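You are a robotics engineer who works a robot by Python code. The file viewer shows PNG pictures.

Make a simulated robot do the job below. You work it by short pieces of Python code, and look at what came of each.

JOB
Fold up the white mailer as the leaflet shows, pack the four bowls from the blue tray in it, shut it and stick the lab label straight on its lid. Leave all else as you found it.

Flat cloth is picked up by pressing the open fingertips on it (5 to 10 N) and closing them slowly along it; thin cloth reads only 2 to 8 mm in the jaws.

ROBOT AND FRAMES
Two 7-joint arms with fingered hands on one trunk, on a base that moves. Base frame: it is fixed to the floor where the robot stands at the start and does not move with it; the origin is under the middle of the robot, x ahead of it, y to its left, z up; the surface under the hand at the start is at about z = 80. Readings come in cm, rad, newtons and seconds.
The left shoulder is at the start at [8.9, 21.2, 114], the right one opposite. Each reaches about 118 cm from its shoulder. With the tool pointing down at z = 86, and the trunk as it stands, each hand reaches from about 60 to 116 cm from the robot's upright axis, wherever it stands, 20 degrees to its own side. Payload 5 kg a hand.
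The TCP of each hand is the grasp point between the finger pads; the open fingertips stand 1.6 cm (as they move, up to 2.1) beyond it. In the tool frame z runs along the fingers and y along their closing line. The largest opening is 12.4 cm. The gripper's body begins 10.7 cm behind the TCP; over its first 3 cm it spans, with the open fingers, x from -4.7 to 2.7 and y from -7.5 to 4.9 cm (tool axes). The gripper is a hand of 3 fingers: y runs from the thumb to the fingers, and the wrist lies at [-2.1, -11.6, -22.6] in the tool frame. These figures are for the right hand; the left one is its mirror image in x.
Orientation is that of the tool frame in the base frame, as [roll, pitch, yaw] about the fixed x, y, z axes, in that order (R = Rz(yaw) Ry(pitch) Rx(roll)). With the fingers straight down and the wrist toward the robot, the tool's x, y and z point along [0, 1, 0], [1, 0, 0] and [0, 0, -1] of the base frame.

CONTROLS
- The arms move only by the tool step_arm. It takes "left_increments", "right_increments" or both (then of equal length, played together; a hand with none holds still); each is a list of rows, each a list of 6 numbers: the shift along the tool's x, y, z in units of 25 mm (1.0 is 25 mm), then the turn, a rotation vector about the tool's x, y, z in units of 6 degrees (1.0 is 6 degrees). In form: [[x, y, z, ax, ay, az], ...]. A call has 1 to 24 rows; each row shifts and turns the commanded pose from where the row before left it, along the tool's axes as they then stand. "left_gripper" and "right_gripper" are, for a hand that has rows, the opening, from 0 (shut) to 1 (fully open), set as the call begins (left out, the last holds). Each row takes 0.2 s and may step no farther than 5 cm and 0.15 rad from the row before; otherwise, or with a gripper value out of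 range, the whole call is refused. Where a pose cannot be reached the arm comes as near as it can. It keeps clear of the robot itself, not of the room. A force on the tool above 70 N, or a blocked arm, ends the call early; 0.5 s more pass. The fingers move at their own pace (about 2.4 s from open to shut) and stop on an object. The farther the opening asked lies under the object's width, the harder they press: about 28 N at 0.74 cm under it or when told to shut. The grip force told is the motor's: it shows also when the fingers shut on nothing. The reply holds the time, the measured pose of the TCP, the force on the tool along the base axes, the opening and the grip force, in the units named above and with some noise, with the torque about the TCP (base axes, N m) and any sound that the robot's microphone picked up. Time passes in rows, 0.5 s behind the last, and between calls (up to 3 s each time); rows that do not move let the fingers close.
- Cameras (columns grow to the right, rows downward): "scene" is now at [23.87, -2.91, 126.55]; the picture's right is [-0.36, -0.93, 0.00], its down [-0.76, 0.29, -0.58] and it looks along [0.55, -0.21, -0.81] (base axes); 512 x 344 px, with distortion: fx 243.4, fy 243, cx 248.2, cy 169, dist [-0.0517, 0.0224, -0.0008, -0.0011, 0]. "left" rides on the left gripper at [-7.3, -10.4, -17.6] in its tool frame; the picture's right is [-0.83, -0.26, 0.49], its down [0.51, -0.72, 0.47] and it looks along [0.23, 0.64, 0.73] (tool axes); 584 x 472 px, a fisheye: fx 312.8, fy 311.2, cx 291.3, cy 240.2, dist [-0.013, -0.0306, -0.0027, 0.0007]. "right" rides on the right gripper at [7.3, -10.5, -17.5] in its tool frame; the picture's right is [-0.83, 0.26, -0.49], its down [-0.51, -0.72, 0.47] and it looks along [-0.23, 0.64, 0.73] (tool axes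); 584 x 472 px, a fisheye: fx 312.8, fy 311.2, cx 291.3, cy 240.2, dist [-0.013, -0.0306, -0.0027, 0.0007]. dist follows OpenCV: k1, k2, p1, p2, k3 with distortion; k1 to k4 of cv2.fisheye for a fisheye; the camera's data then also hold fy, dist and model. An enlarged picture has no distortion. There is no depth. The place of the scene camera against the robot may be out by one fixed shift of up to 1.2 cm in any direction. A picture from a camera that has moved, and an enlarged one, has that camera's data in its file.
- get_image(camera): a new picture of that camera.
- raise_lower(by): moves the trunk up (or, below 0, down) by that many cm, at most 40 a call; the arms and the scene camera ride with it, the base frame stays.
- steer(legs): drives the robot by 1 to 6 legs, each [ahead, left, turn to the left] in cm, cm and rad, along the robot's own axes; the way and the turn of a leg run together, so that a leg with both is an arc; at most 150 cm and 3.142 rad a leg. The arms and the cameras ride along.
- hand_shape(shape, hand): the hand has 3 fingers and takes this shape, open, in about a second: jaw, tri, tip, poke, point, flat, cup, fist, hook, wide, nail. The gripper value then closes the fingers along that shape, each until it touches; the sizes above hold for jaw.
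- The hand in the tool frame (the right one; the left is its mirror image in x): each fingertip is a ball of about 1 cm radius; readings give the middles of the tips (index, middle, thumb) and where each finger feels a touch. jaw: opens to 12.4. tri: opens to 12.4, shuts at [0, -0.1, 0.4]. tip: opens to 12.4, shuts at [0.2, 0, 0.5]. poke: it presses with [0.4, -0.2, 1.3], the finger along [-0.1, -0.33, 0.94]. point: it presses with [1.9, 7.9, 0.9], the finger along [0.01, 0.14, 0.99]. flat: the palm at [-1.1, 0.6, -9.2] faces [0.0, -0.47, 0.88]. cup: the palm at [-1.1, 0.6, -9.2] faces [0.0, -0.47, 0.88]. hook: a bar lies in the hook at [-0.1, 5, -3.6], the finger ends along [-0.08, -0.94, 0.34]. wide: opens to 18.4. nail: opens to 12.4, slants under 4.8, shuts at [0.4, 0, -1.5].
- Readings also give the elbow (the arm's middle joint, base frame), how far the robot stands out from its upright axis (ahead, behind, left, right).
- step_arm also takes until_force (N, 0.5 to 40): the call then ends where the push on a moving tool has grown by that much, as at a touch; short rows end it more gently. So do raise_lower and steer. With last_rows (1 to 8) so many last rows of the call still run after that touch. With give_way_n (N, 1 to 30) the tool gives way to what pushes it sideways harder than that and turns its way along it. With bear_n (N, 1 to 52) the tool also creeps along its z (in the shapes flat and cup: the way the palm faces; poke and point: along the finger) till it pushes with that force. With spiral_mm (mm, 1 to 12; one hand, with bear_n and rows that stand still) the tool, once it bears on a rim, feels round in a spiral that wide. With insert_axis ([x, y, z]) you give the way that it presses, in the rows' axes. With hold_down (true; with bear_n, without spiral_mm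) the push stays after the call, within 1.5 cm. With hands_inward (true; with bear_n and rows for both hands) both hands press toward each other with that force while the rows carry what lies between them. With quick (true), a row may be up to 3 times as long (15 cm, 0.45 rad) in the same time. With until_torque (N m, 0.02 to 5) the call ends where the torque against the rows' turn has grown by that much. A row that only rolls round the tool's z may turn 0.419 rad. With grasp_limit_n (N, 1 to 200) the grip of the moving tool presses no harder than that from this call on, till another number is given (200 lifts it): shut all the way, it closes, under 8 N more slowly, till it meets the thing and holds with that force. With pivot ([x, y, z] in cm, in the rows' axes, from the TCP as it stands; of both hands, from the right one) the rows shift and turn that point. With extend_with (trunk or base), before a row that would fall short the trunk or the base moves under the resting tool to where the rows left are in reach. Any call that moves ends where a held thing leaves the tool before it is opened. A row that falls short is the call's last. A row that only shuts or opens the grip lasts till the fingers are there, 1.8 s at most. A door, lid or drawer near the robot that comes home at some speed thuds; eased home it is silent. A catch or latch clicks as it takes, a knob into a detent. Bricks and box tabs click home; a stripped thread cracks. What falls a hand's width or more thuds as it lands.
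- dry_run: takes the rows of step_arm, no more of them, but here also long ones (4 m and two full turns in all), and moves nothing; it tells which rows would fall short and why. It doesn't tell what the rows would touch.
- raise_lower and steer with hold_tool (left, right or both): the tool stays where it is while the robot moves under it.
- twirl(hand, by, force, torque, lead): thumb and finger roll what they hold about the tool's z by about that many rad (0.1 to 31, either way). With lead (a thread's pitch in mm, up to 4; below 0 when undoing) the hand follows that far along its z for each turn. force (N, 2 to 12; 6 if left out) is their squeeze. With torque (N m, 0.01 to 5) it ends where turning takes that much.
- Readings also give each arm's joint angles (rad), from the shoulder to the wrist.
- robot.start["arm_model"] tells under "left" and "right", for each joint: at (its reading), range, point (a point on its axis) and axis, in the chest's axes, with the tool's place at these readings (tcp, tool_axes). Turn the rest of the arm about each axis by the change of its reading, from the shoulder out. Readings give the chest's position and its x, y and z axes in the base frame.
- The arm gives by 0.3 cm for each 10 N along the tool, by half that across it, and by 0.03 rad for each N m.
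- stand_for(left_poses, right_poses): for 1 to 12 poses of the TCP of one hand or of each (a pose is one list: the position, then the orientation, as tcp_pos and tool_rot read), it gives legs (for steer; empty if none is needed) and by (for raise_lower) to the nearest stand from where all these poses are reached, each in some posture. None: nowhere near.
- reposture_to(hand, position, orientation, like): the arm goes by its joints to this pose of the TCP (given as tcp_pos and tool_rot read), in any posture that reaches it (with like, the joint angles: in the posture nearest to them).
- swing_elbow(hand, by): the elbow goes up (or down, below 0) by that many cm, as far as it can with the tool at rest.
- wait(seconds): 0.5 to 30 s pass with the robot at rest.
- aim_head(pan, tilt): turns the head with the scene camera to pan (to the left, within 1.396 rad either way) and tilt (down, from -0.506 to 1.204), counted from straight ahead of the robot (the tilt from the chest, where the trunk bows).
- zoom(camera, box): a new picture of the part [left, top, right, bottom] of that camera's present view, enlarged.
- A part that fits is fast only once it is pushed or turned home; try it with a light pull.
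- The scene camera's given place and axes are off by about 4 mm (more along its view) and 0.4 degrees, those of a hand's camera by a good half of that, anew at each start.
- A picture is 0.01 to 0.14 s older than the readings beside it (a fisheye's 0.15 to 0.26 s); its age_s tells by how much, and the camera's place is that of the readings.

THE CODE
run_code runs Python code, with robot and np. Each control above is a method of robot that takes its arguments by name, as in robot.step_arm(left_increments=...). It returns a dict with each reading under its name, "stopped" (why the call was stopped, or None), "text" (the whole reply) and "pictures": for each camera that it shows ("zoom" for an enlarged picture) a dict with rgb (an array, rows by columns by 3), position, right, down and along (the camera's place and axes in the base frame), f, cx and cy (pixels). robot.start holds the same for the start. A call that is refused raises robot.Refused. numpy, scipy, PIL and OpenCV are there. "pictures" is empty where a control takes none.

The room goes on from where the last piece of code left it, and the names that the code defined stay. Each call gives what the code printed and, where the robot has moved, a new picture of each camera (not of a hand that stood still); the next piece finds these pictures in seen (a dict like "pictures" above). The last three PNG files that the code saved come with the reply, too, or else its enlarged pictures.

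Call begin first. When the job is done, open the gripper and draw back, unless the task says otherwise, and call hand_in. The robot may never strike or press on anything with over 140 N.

Request:
begin()

```text
The code runs in /workdir/runs/start0.
t: 0.0
left_tcp_pos: [81.25, -2.98, 100.04]
left_tool_rot: [-3.141, 0.0, 1.572]
left_ft_force: [-0.4, 0.0, -0.5]
left_wrist_torque: [0.01, -0.02, 0.01]
left_opening: 12.36
left_grasp_force: 0.2
left_shape: jaw
left_fingertips: [[-0.95, 7.13, 0.38], [1.56, 7.07, 0.5], [-0.11, -7.15, 0.2]]
left_joint angles: [1.566, 0.058, -0.543, 1.728, 0.237, -1.983, 0.6]
left_elbow: [50.55, 21.97, 90.3]
right_tcp_pos: [55.54, -58.61, 100.7]
right_tool_rot: [3.141, 0.0, 1.571]
right_ft_force: [0.1, -0.2, 0.2]
right_wrist_torque: [-0.02, 0.0, 0.0]
right_opening: 12.39
right_grasp_force: 0.1
right_shape: jaw
right_fingertips: [[0.89, 7.08, 0.42], [-1.62, 7.16, 0.5], [0.0, -7.14, 0.17]]
right_joint angles: [0.557, 2.56, -0.668, 2.058, 0.216, 0.232, 2.077]
right_elbow: [12.64, -49.3, 152.48]
trunk travel left (down, up): [-33.2, 23.2]
robot x, y, heading: [-0.05, -0.37, 0.0]
stands out: [90.8, 28.8, 29.8, 69.1]
chest position: [7.17, -0.02, 115.19]
chest axes: [[0.8342, 0.0, -0.5515], [0.0, 1.0, 0.0], [0.5515, 0.0, 0.8342]]
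head pan, tilt: [-0.368, 0.946]
at 0 s; pictures: scene, right, left
```

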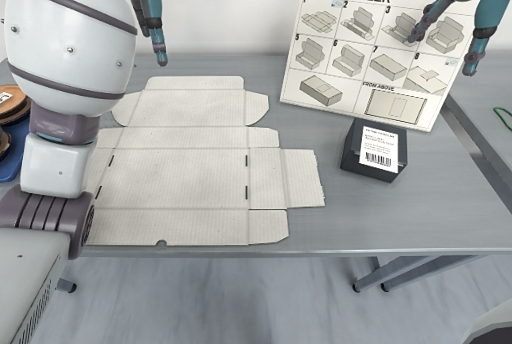

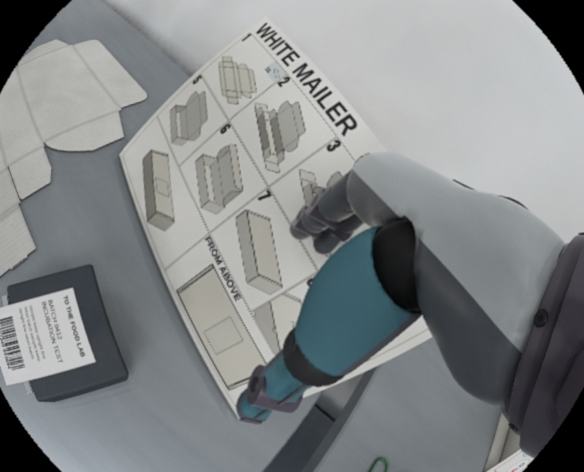

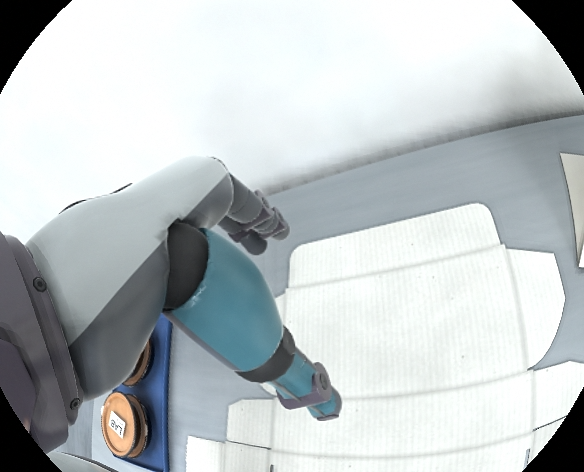

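```python
import json
print(robot.start.keys())
print(robot.start['arm_model'])
for k,v in robot.start['pictures'].items():
    print(k,{a:b for a,b in v.items() if a!='rgb'})
r=robot.zoom(camera='scene',box=[275,0,475,135])
print({a:b for a,b in r['pictures']['zoom'].items() if a!='rgb'}, r['pictures']['zoom']['rgb'].shape)
r=robot.zoom(camera='right',box=[110,10,400,260])
r=robot.zoom(camera='right',box=[110,190,400,440])
```

```text
dict_keys(['stopped', 'text', 't', 'left_tcp_pos', 'left_tool_rot', 'left_ft_force', 'left_wrist_torque', 'left_opening', 'left_grasp_force', 'left_shape', 'left_fingertips', 'left_joint angles', 'left_elbow', 'right_tcp_pos', 'right_tool_rot', 'right_ft_force', 'right_wrist_torque', 'right_opening', 'right_grasp_force', 'right_shape', 'right_fingertips', 'right_joint angles', 'right_elbow', 'trunk travel left (down, up)', 'robot x, y, heading', 'stands out', 'chest position', 'chest axes', 'head pan, tilt', 'pictures', 'arm_model'])
{'left': {'at': [1.56556, 0.05672, -0.54192, 1.7284, 0.23771, -1.98252, 0.60039], 'range': [[-1.15192, 2.96706], [-0.40143, 2.56563], [-2.56563, 2.56563], [0.03491, 2.51327], [-2.86234, 2.86234], [-2.00713, 2.00713], [-3.00197, 3.00197]], 'point': [[2.0, 12.79, 0.0], [2.0, 21.17, 0.0], [16.33, 21.99, -0.08], [49.88, 22.04, 2.83], [51.7, 14.63, 15.26], [47.99, -0.91, 40.68], [53.17, -0.9, 38.84]], 'axis': [[0.0, -1.0, 0.0], [0.0052, 0.0, 1.0], [-0.9984, -0.0567, 0.0052], [0.0459, -0.8553, -0.5161], [0.1234, 0.5175, -0.8467], [-0.1889, -0.8254, -0.532], [-0.9422, -0.0004, 0.335]], 'slides': [False, False, False, False, False, False, False], 'tcp': [70.08, -3.03, 28.24], 'tool_axes': [[-0.0005, 1.0, -0.0003], [0.8346, 0.0006, 0.5508], [0.5508, 0.0, -0.8346]]}, 'right': {'at': [0.55624, 2.56005, -0.66776, 2.05705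, 0.21677, 0.23161, 2.07642], 'range': [[-1.15192, 2.96706], [-0.40143, 2.56563], [-2.56563, 2.56563], [0.03491, 2.51327], [-2.86234, 2.86234], [-2.00713, 2.00713], [-3.00197, 3.00197]], 'point': [[2.0, -12.8, 0.0], [2.0, -21.17, 0.0], [-4.33, -29.06, 10.18], [-16.07, -49.31, 34.4], [-2.56, -54.76, 33.75], [26.11, -60.79, 27.13], [31.29, -60.79, 25.29]], 'axis': [[0.0, -1.0, 0.0], [-0.8493, 0.0, -0.5279], [-0.4411, -0.5494, 0.7096], [0.2981, 0.6561, 0.6933], [0.9545, -0.2007, -0.2205], [0.2923, 0.4843, 0.8246], [0.9425, 0.0001, -0.3342]], 'slides': [False, False, False, False, False, False, False], 'tcp': [48.2, -58.65, 14.7], 'tool_axes': [[0.0, 1.0, 0.0001], [0.8341, 0.0, 0.5516], [0.5516, 0.0001, -0.8341]]}}
scene {'position': array([ 23.87,  -2.91, 126.55]), 'right': array([-0.3602, -0.9329,  0.    ]), 'down': array([-0.7569,  0.2923, -0.5845]), 'along': array([ 0.5453, -0.2106, -0.8114]), 'f': 243.4, 'cx': 248.2, 'cy': 169.0, 'fy': 243.0, 'dist': array([-0.0517,  0.0224, -0.0008, -0.0011,  0.    ]), 'model': 'radial', 'age_s': 0.033}
right {'position': array([ 44.97, -51.39, 118.35]), 'right': array([ 0.261 , -0.8304,  0.4923]), 'down': array([-0.721 , -0.5068, -0.4726]), 'along': array([ 0.6419, -0.2316, -0.731 ]), 'f': 312.8, 'cx': 291.3, 'cy': 240.2, 'fy': 311.2, 'dist': array([-0.013 , -0.0306, -0.0027,  0.0007]), 'model': 'fisheye', 'age_s': 0.182}
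left {'position': array([ 70.98, -10.37, 117.46]), 'right': array([-0.2623, -0.8305, -0.4914]), 'down': array([-0.7223,  0.5067, -0.4708]), 'along': array([ 0.64  ,  0.2314, -0.7327]), 'f': 312.8, 'cx': 291.3, 'cy': 240.2, 'fy': 311.2, 'dist': array([-0.013 , -0.0306, -0.0027,  0.0007]), 'model': 'fisheye', 'age_s': 0.219}
{'position': array([ 23.87,  -2.91, 126.55]), 'right': array([-0.3602, -0.9329,  0.    ]), 'down': array([-0.7569,  0.2923, -0.5845]), 'along': array([ 0.5453, -0.2106, -0.8114]), 'f': 600.6, 'cx': -66.4, 'cy': 429.6, 'age_s': 0.033} (346, 512, 3)
at 0 s; pictures: 002_zoom.png, 003_zoom.png, 004_zoom.png
```

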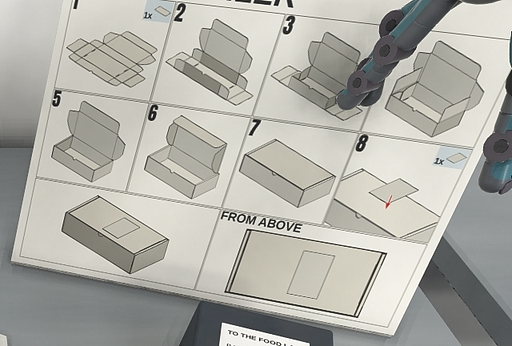

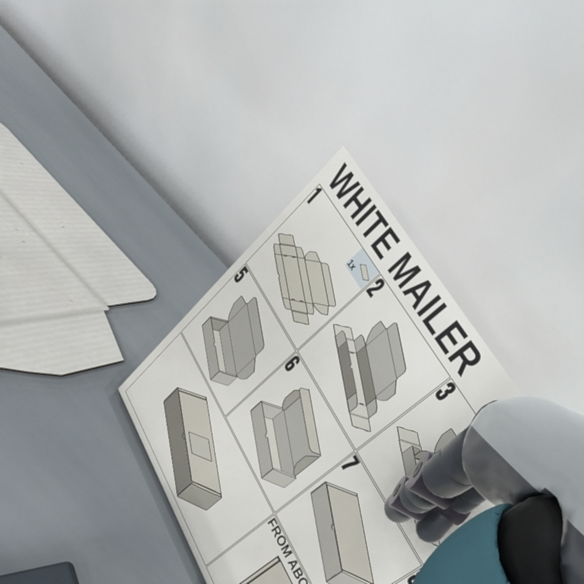

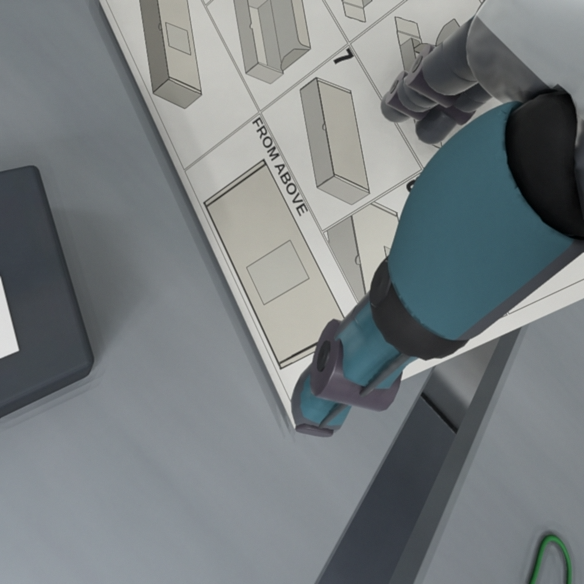

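```python
lib = r'''
import numpy as np, cv2, time
from PIL import Image, ImageDraw
from scipy.spatial.transform import Rotation as Rot, Slerp
np.set_printoptions(precision=2, suppress=True, linewidth=160)
S={}
def upd(r):
    for k,v in r.items():
        if k not in ('pictures',): S[k]=v
    return r
def Rm(rpy): return Rot.from_euler('xyz',rpy).as_matrix()
def rpy(R):
    import warnings
    with warnings.catch_warnings():
        warnings.simplefilter('ignore')
        return Rot.from_matrix(R).as_euler('xyz')
def pose(h): return np.array(S[h+'_tcp_pos'],float), Rm(S[h+'_tool_rot'])
def rx(a): return Rot.from_rotvec([np.radians(a),0,0]).as_matrix()
def ry(a): return Rot.from_rotvec([0,np.radians(a),0]).as_matrix()
def rz(a): return Rot.from_rotvec([0,0,np.radians(a)]).as_matrix()
R0=np.array([[0,1,0],[1,0,0],[0,0,-1.]]).T
def unit(v):
    v=np.array(v,float); return v/np.linalg.norm(v)
def ray(c,u,v):
    fx=c['f']; fy=c.get('fy',fx)
    K=np.array([[fx,0,c['cx']],[0,fy,c['cy']],[0,0,1.]])
    pt=np.array([[[u,v]]],float)
    if 'dist' in c and c.get('model')=='fisheye':
        xd=(u-c['cx'])/fx; yd=(v-c['cy'])/fy; td=np.hypot(xd,yd); k=c['dist']; t=td
        for i in range(30):
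            t=td/(1+k[0]*t**2+k[1]*t**4+k[2]*t**6+k[3]*t**8)
        s=np.sin(t)/max(td,1e-9); d=np.array([xd*s,yd*s,np.cos(t)])
    elif 'dist' in c:
        x,y=cv2.undistortPoints(pt,K,np.array(c['dist'],float))[0,0]; d=np.array([x,y,1])
    else:
        d=np.array([(u-c['cx'])/fx,(v-c['cy'])/fy,1])
    w=d[0]*np.array(c['right'])+d[1]*np.array(c['down'])+d[2]*np.array(c['along'])
    return np.array(c['position'],float), unit(w)
def bp(c,u,v,z):
    o,d=ray(c,u,v); return o+d*(z-o[2])/d[2]
def bpp(c,u,v,p0,n):
    o,d=ray(c,u,v); n=np.array(n,float); return o+d*((np.array(p0)-o)@n)/(d@n)
def proj(c,P):
    P=np.atleast_2d(np.array(P,float))-np.array(c['position'])
    X=P@np.array(c['right']);Y=P@np.array(c['down']);Z=P@np.array(c['along'])
    fx=c['f']; fy=c.get('fy',fx)
    if 'dist' in c and c.get('model')=='fisheye':
        r=np.hypot(X,Y); t=np.arctan2(r,Z); k=c['dist']
        td=t*(1+k[0]*t**2+k[1]*t**4+k[2]*t**6+k[3]*t**8); s=td/np.maximum(r,1e-9)
        x=X*s;y=Y*s
    elif 'dist' in c:
        k=c['dist']; x=X/Z;y=Y/Z;r2=x*x+y*y; f=1+k[0]*r2+k[1]*r2**2+k[4]*r2**3
        x,y=x*f+2*k[2]*x*y+k[3]*(r2+2*x*x), y*f+k[2]*(r2+2*y*y)+2*k[3]*x*y
    else:
        x=X/Z;y=Y/Z
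    return np.stack([x*fx+c['cx'],y*fy+c['cy']],-1)
def tri(obs):
    A=np.zeros((3,3));b=np.zeros(3);rs=[]
    for c,u,v in obs:
        o,d=ray(c,u,v);M=np.eye(3)-np.outer(d,d);A+=M;b+=M@o;rs.append((o,M))
    p=np.linalg.solve(A,b)
    return p,[round(float(np.linalg.norm(M@(p-o))),2) for o,M in rs]
def img(cam):
    r=robot.get_image(camera=cam); return r['pictures'][cam]
def zoom(cam,box):
    r=robot.zoom(camera=cam,box=[int(b) for b in box]); return r['pictures']['zoom']
def zoomat(cam,P,half=50):
    c=img(cam); u,v=proj(c,P)[0]; H,W=c['rgb'].shape[:2]
    u=np.clip(u,half,W-half); v=np.clip(v,half,H-half)
    return zoom(cam,[u-half,v-half,u+half,v+half])
def save(c,name,scale=1):
    a=c['rgb'] if isinstance(c,dict) else c
    im=Image.fromarray(np.asarray(a).astype(np.uint8))
    if scale!=1: im=im.resize((int(im.width*scale),int(im.height*scale)),Image.LANCZOS)
    im.save(name)
def ortho(c,x0,x1,y0,y1,z,res=12,grid=5):
    # top view: image up = +x, image left=+y
    xs=np.arange(x1,x0,-1/res); ys=np.arange(y1,y0,-1/res)
    X,Y=np.meshgrid(xs,ys,indexing='ij')
    uv=proj(c,np.stack([X.ravel(),Y.ravel(),np.full(X.size,z)],-1)).astype(np.float32)
    out=cv2.remap(np.asarray(c['rgb']).astype(np.uint8),uv[:,0].reshape(X.shape),uv[:,1].reshape(X.shape),cv2.INTER_CUBIC)
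    out=np.ascontiguousarray(out)
    if grid:
        ov=out.copy()
        for x in np.arange(np.ceil(x0/grid)*grid,x1,grid):
            r=int(round((x1-x)*res)); cv2.line(ov,(0,r),(out.shape[1],r),(255,0,0),1); cv2.putText(out,'%g'%x,(2,r-2),0,0.4,(200,0,0),1);cv2.putText(ov,'%g'%x,(2,r-2),0,0.4,(200,0,0),1)
        for y in np.arange(np.ceil(y0/grid)*grid,y1,grid):
            q=int(round((y1-y)*res)); cv2.line(ov,(q,0),(q,out.shape[0]),(255,0,0),1); cv2.putText(out,'%g'%y,(q+2,12),0,0.4,(200,0,0),1); cv2.putText(ov,'%g'%y,(q+2,12),0,0.4,(200,0,0),1)
        out=cv2.addWeighted(out,0.75,ov,0.25,0)
    return out
'''
open('lib0.py','w').write(lib); exec(lib)
upd(robot.start)
P={}
for i,(pan,tilt) in enumerate([(0.5,0.7),(-0.9,0.6),(0,0.5)]):
    r=upd(robot.aim_head(pan=pan,tilt=tilt)); 
    P[i]=img('scene'); save(P[i],f'look{i}.png',2)
print(r['text'])
```

```text
t: 5.1
left_tcp_pos: [81.25, -2.98, 100.04]
left_tool_rot: [-3.141, 0.0, 1.572]
left_ft_force: [-0.3, 0.2, -0.3]
left_wrist_torque: [0.01, -0.01, -0.05]
left_opening: 12.36
left_grasp_force: 0.1
left_shape: jaw
left_fingertips: [[-0.95, 7.13, 0.38], [1.56, 7.07, 0.5], [-0.11, -7.15, 0.2]]
left_joint angles: [1.566, 0.058, -0.543, 1.728, 0.237, -1.983, 0.6]
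left_elbow: [50.55, 21.97, 90.3]
right_tcp_pos: [55.54, -58.61, 100.7]
right_tool_rot: [3.141, 0.0, 1.571]
right_ft_force: [0.2, -0.2, 0.1]
right_wrist_torque: [-0.03, 0.01, 0.02]
right_opening: 12.38
right_grasp_force: 0.1
right_shape: jaw
right_fingertips: [[0.89, 7.08, 0.42], [-1.62, 7.16, 0.5], [0.0, -7.14, 0.17]]
right_joint angles: [0.557, 2.56, -0.668, 2.058, 0.216, 0.232, 2.077]
right_elbow: [12.64, -49.3, 152.48]
trunk travel left (down, up): [-33.2, 23.2]
robot x, y, heading: [-0.05, -0.37, 0.0]
stands out: [90.8, 28.8, 29.8, 69.1]
chest position: [7.16, -0.02, 115.19]
chest axes: [[0.8342, 0.0, -0.5514], [0.0, 1.0, 0.0], [0.5514, 0.0, 0.8342]]
head pan, tilt: [0.0, 0.499]
at 5 s; pictures: scene, look0.png, look1.png, look2.png
```

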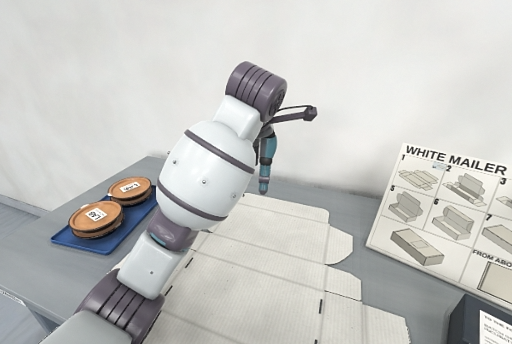

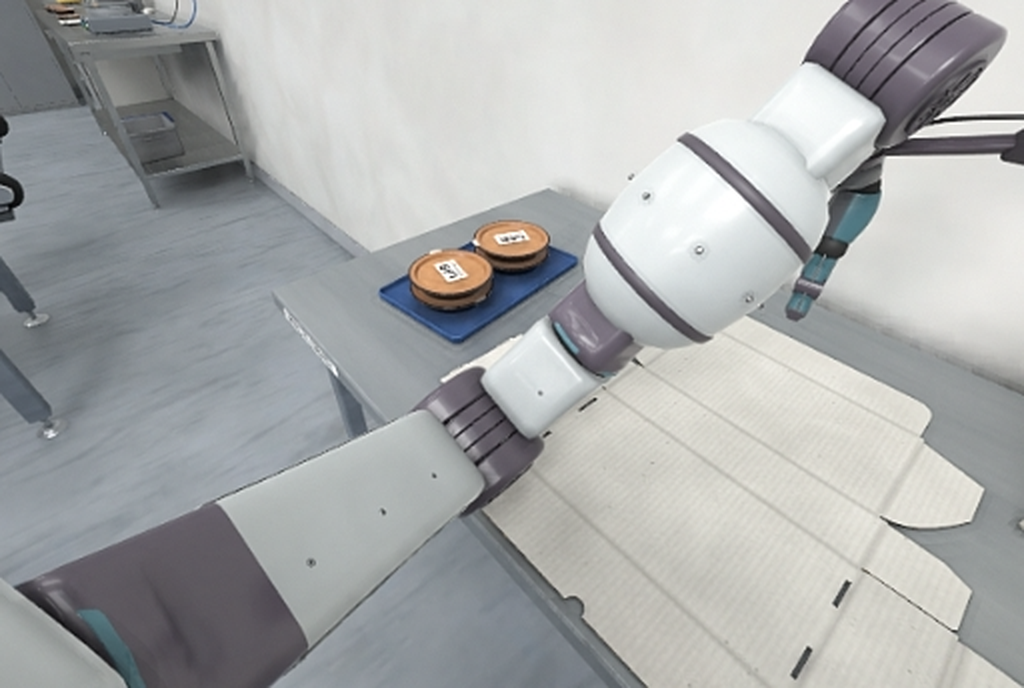

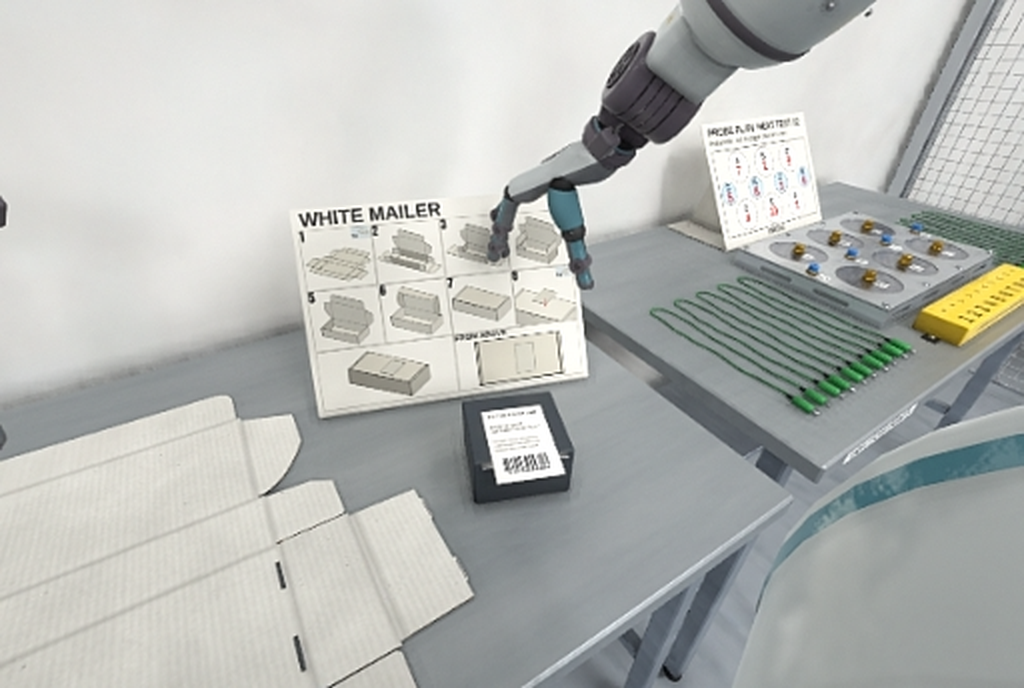

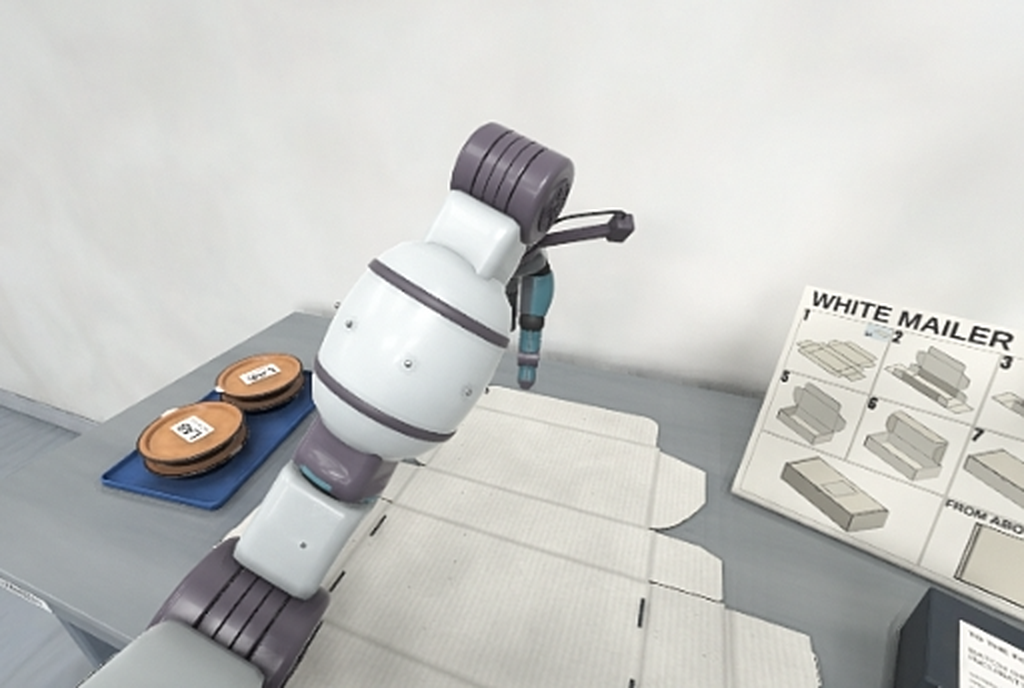

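```python
lib = r'''
AM=robot.start['arm_model']
def chest():
    return np.array(S['chest position'],float), np.array(S['chest axes'],float).T
def fk_c(h,q):
    m=AM[h]; R=np.eye(3); t=np.zeros(3); pts=[]; axs=[]
    for i in range(7):
        p=np.array(m['point'][i]); a=unit(m['axis'][i])
        pts.append(R@p+t); axs.append(R@a)
        Ri=Rot.from_rotvec(a*(q[i]-m['at'][i])).as_matrix()
        t=t+R@(p-Ri@p); R=R@Ri
    return R@np.array(m['tcp'])+t, R@np.array(m['tool_axes']).T, np.array(pts), np.array(axs)
def fk(h,q,ch=None):
    cp,cR=ch or chest(); p,R,pts,axs=fk_c(h,q)
    return cR@p+cp, cR@R, pts@cR.T+cp, axs@cR.T
CMD={}
def rows_between(p0,R0_,p1,R1,step=2.5,astep=7.0,n=None):
    rv=Rot.from_matrix(R0_.T@R1).as_rotvec(); ang=np.degrees(np.linalg.norm(rv))
    if n is None: n=max(1,int(np.ceil(np.linalg.norm(p1-p0)/step-1e-6)),int(np.ceil(ang/astep-1e-6)))
    return [(p0+(p1-p0)*k/n, R0_@Rot.from_rotvec(rv*k/n).as_matrix()) for k in range(1,n+1)]
def to_rows(p,R,poses):
    rows=[]
    for p1,R1 in poses:
        d=R.T@(np.array(p1)-p)/2.5; rv=np.degrees(Rot.from_matrix(R.T@R1).as_rotvec())/6
        rows.append([float(x) for x in list(d)+list(rv)]); p,R=np.array(p1,float),R1
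    return rows
def brief(hs=('left','right')):
    for h in hs:
        print(h[0].upper(),'p',S[h+'_tcp_pos'],'rot',S[h+'_tool_rot'],'F',S[h+'_ft_force'],'T',S[h+'_wrist_torque'],'op',S[h+'_opening'],'g',S[h+'_grasp_force'],'el',S[h+'_elbow'])
def extra(r):
    known=('t:','left_tcp','left_tool','left_ft','left_wrist','left_open','left_grasp','left_shape','left_fingertips','left_joint','left_elbow','right_tcp','right_tool','right_ft','right_wrist','right_open','right_grasp','right_shape','right_fingertips','right_joint','right_elbow','trunk travel','robot x','stands out','chest','head pan')
    for l in r['text'].split('\n'):
        if l.strip() and not l.startswith(known): print('   >>',l)
'''
open('lib1.py','w').write(lib); exec(lib)
for h in ('left','right'):
    p,R,pts,axs=fk(h,S[h+'_joint angles']); print(p,rpy(R)); print(pts)
p,R=pose('right')
rows=to_rows(p,R,rows_between(p,R,p+[-5,-3,14],R))
r=upd(robot.step_arm(right_increments=rows)); print(r['text'])
upd(robot.aim_head(pan=-0.7,tilt=0.55))
c=img('scene'); save(c,'a.png',2)
```

```text
[ 81.22  -2.97 100.08] [-3.14 -0.    1.57]
[[  8.83  12.77 114.09]
 [  8.83  21.15 114.09]
 [ 20.74  21.99 106.12]
 [ 50.34  22.08  90.06]
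 [ 58.72  14.66  99.42]
 [ 69.65  -0.92 122.64]
 [ 72.95  -0.89 118.25]]
[ 55.44 -58.63 100.87] [-3.14 -0.    1.57]
[[  8.83 -12.82 114.09]
 [  8.83 -21.19 114.09]
 [  9.15 -29.08 126.07]
 [ 12.69 -49.33 152.75]
 [ 23.61 -54.78 144.75]
 [ 43.87 -60.79 123.42]
 [ 47.18 -60.78 119.03]]
t: 7.1
left_tcp_pos: [81.28, -2.98, 100.0]
left_tool_rot: [-3.14, 0.0, 1.572]
left_ft_force: [0.2, -0.5, -0.2]
left_wrist_torque: [0.0, 0.02, 0.04]
left_opening: 12.36
left_grasp_force: 0.1
left_shape: jaw
left_fingertips: [[-0.95, 7.13, 0.38], [1.56, 7.07, 0.5], [-0.11, -7.15, 0.2]]
left_joint angles: [1.566, 0.058, -0.541, 1.728, 0.237, -1.983, 0.6]
left_elbow: [50.57, 22.03, 89.97]
right_tcp_pos: [50.46, -61.78, 114.78]
right_tool_rot: [3.141, 0.0, 1.571]
right_ft_force: [0.2, -0.6, 0.1]
right_wrist_torque: [0.0, -0.01, -0.03]
right_opening: 12.38
right_grasp_force: 0.1
right_shape: jaw
right_fingertips: [[0.89, 7.08, 0.42], [-1.62, 7.16, 0.5], [0.0, -7.14, 0.17]]
right_joint angles: [0.892, 2.567, -0.674, 1.963, -0.361, 0.576, 2.611]
right_elbow: [0.13, -49.14, 152.17]
right joints allow a turn about the tool's z of: [0.175, -6.283]
trunk travel left (down, up): [-33.2, 23.2]
robot x, y, heading: [-0.05, -0.37, 0.0]
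stands out: [90.9, 28.8, 29.8, 71.2]
chest position: [7.21, -0.03, 115.2]
chest axes: [[0.834, 0.0001, -0.5517], [-0.0001, 1.0, 0.0001], [0.5517, 0.0, 0.834]]
head pan, tilt: [0.0, 0.499]
at 9 s; pictures: scene, right, a.png
```

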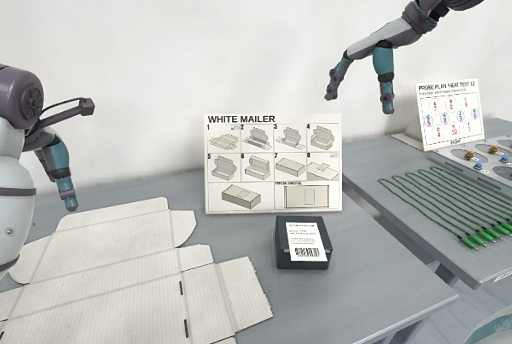

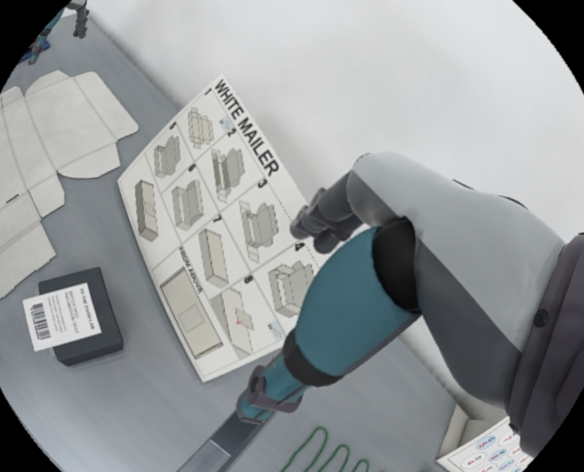

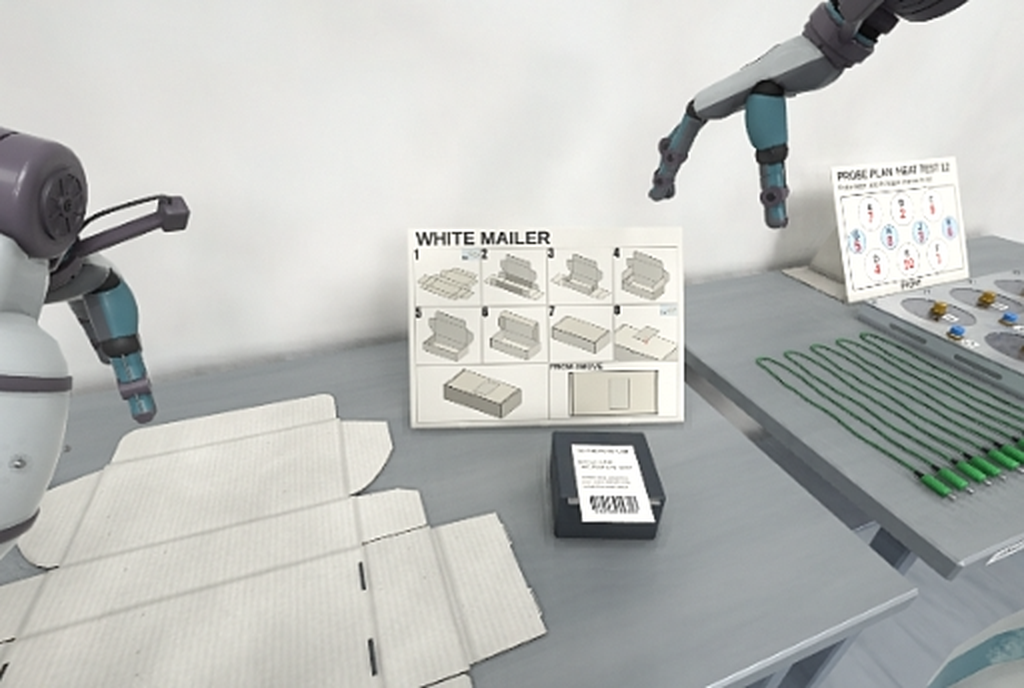

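```python
def mosaic(cs,name,cols=2):
    ims=[np.asarray(c['rgb'] if isinstance(c,dict) else c).astype(np.uint8) for c in cs]
    H=max(i.shape[0] for i in ims);W=max(i.shape[1] for i in ims)
    rows=(len(ims)+cols-1)//cols
    out=np.zeros((H*rows,W*cols,3),np.uint8)
    for k,i in enumerate(ims):
        out[(k//cols)*H:(k//cols)*H+i.shape[0],(k%cols)*W:(k%cols)*W+i.shape[1]]=i
    save(out,name)
a=[zoom('scene',b) for b in ([204,120,278,156],[270,120,344,156],[204,150,278,186],[270,150,344,186])]
mosaic(a,'a.png',1)
save(np.vstack([a[0]['rgb'],a[1]['rgb']]),'a.png',2)
save(np.vstack([a[2]['rgb'],a[3]['rgb']]),'b.png',2)
a=[zoom('scene',b) for b in ([204,180,278,214],[270,180,344,214])]
save(np.vstack([a[0]['rgb'],a[1]['rgb']]),'c.png',2)
```

```text
at 9 s; pictures: a.png, b.png, c.png
```

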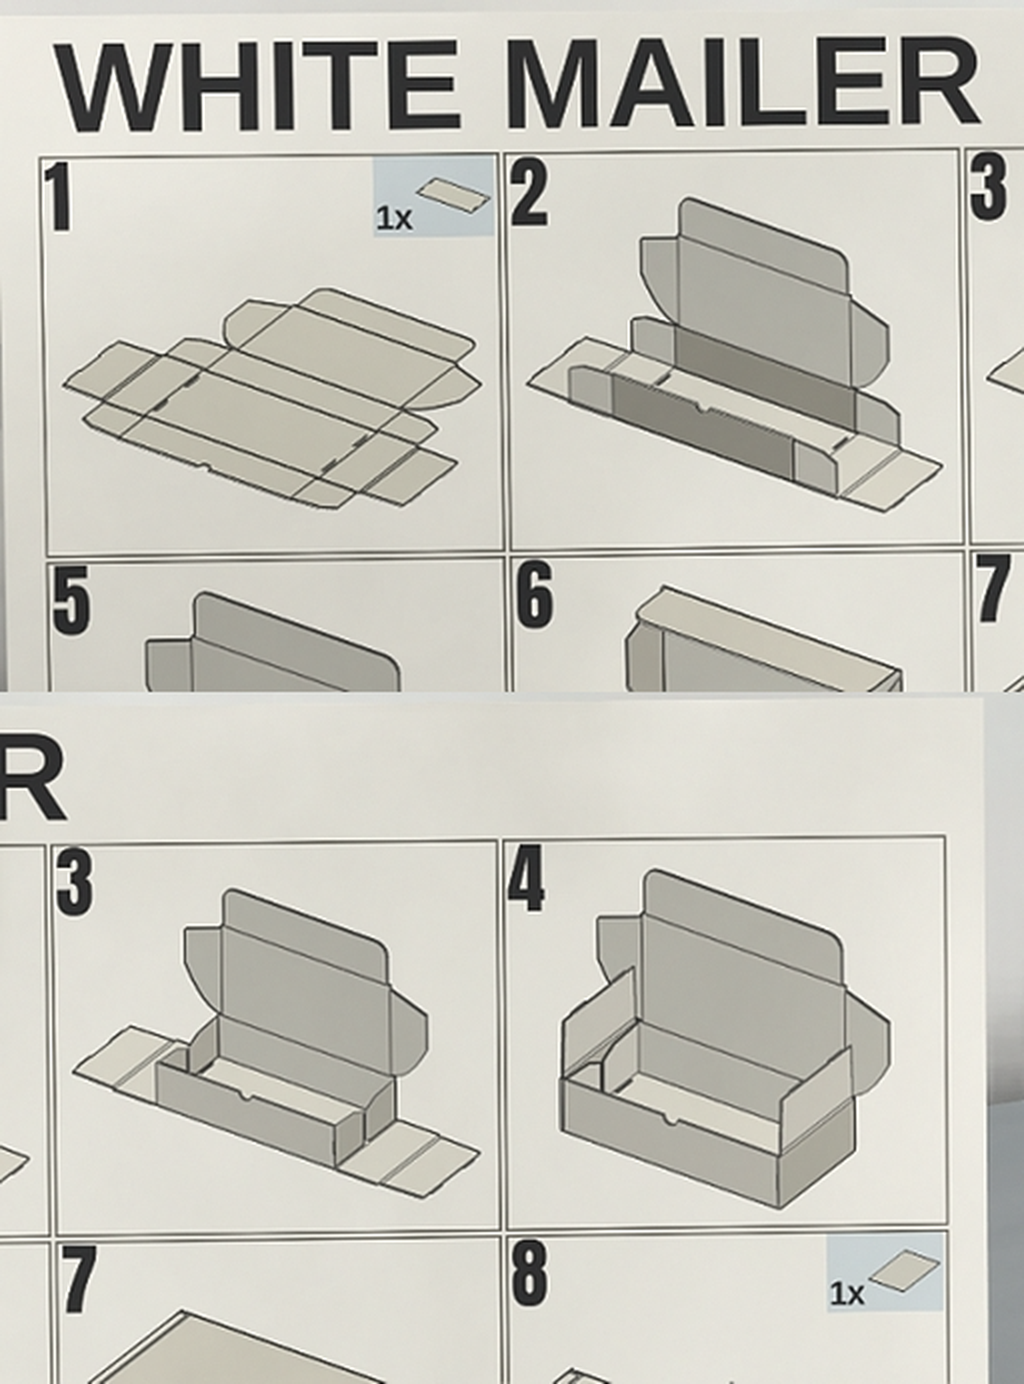

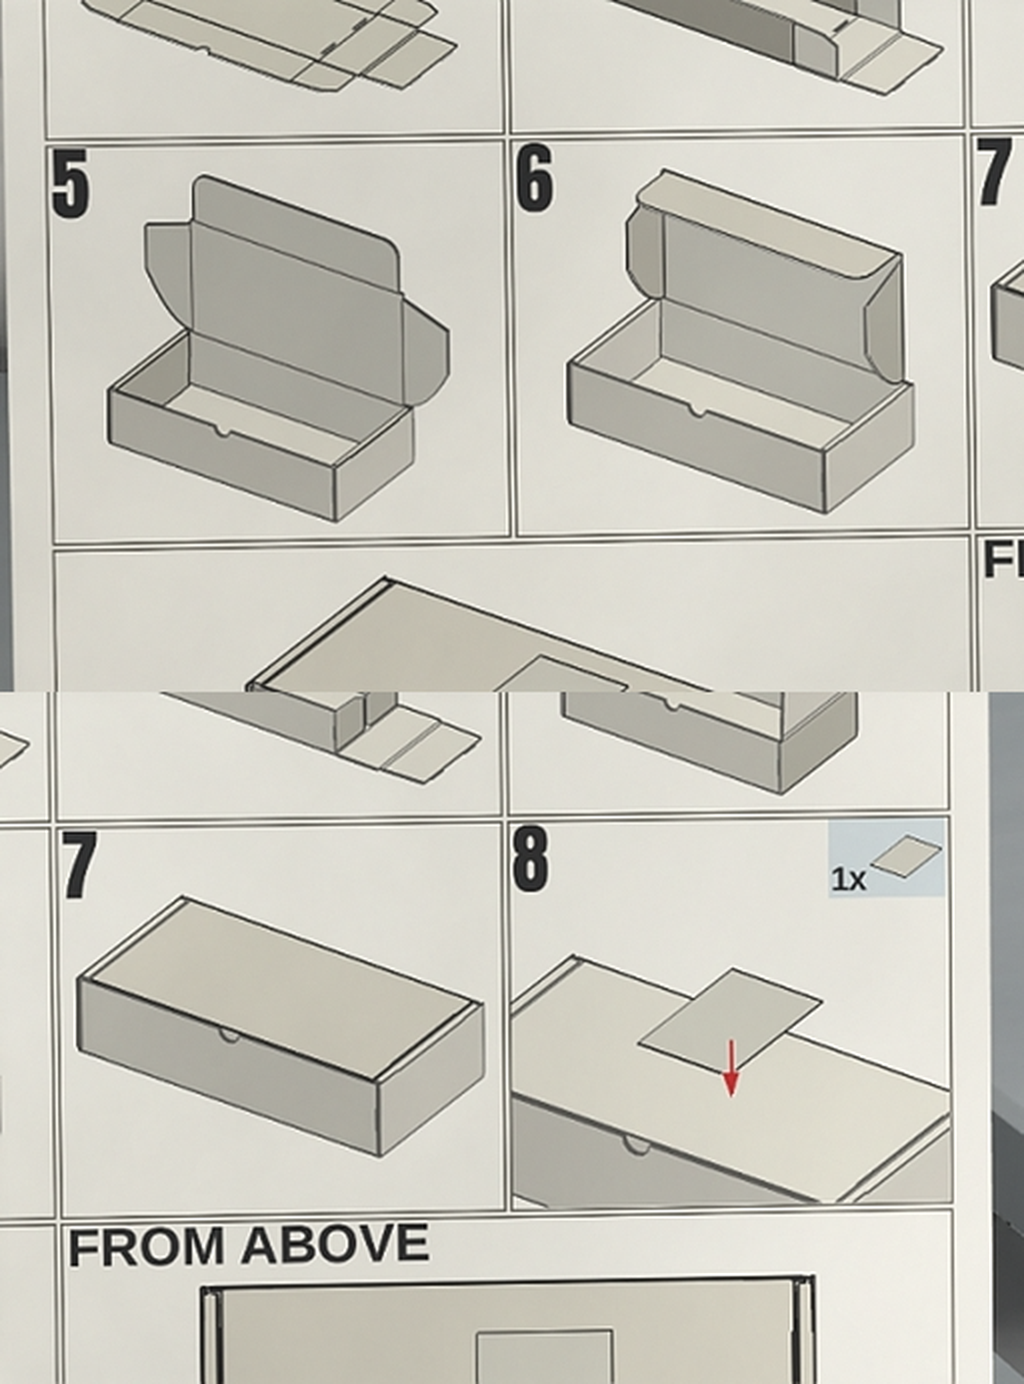

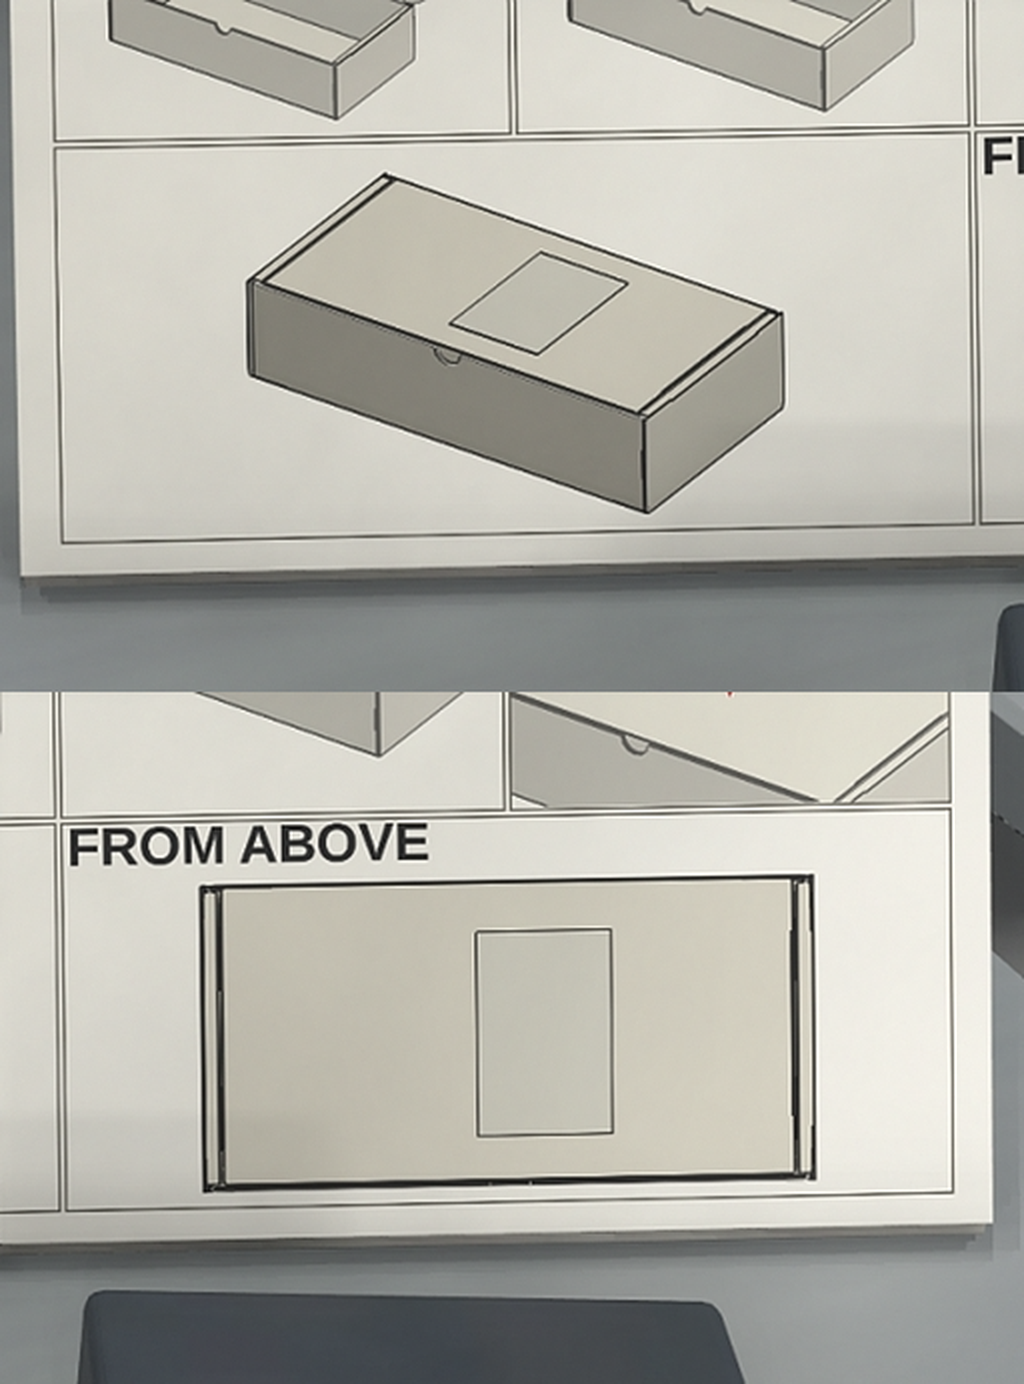

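```python
upd(robot.aim_head(pan=-0.2,tilt=0.85))
c=img('scene')
save(ortho(c,20,110,-70,60,80,res=8),'a.png')
print(S['chest position'])
for poses in [None]:
    pass
```

```text
[7.16, -0.02, 115.2]
at 10 s; pictures: scene, a.png
```

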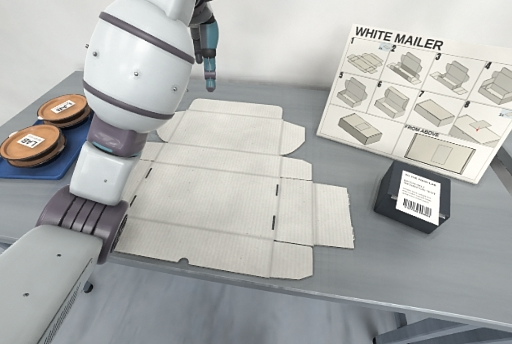

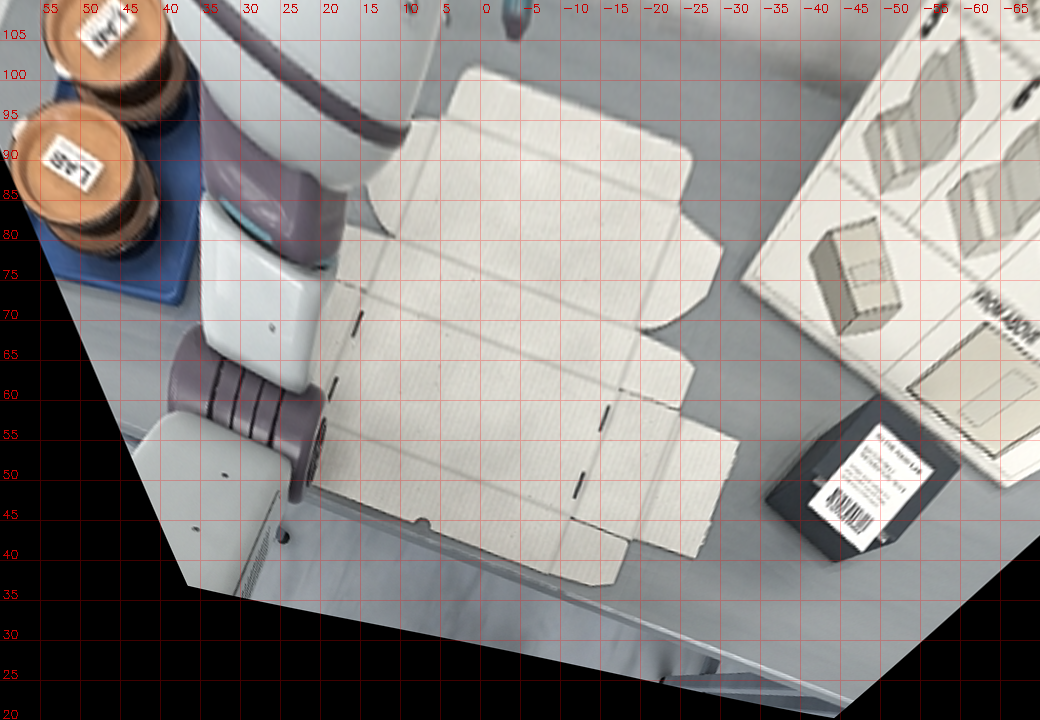

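```python
r=upd(robot.raise_lower(by=15)); print(r['text'])
cs=[]
for pan,tilt in [(1.39,0.7),(-1.39,0.7),(0,1.2),(-0.1,0.8)]:
    upd(robot.aim_head(pan=pan,tilt=tilt)); cs.append(img('scene'))
mosaic(cs,'a.png')
```

```text
t: 12.3
left_tcp_pos: [81.47, -3.13, 114.89]
left_tool_rot: [-3.137, 0.003, 1.569]
left_ft_force: [0.6, 0.2, 0.0]
left_wrist_torque: [0.02, 0.01, -0.01]
left_opening: 12.36
left_grasp_force: 0.0
left_shape: jaw
left_fingertips: [[-0.95, 7.13, 0.38], [1.56, 7.07, 0.5], [-0.11, -7.15, 0.2]]
left_joint angles: [1.34, -0.054, -0.415, 1.635, 0.086, -1.939, 0.445]
left_elbow: [46.48, 17.22, 104.19]
right_tcp_pos: [50.89, -61.72, 129.57]
right_tool_rot: [-3.14, 0.0, 1.573]
right_ft_force: [-0.2, 1.1, 0.1]
right_wrist_torque: [-0.02, -0.02, 0.0]
right_opening: 12.38
right_grasp_force: 0.1
right_shape: jaw
right_fingertips: [[0.89, 7.08, 0.42], [-1.62, 7.16, 0.5], [0.0, -7.14, 0.17]]
right_joint angles: [0.606, 2.559, -0.628, 1.916, -0.311, 0.557, 2.592]
right_elbow: [0.1, -49.24, 167.75]
trunk travel left (down, up): [-48.2, 8.2]
robot x, y, heading: [-0.04, -0.37, 0.0]
stands out: [91.0, 26.0, 28.1, 71.4]
chest position: [3.98, -0.11, 129.91]
chest axes: [[0.9257, 0.0003, -0.3782], [-0.0001, 1.0, 0.0004], [0.3782, -0.0003, 0.9257]]
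head pan, tilt: [-0.202, 0.85]
at 20 s; pictures: scene, right, left, a.png
```

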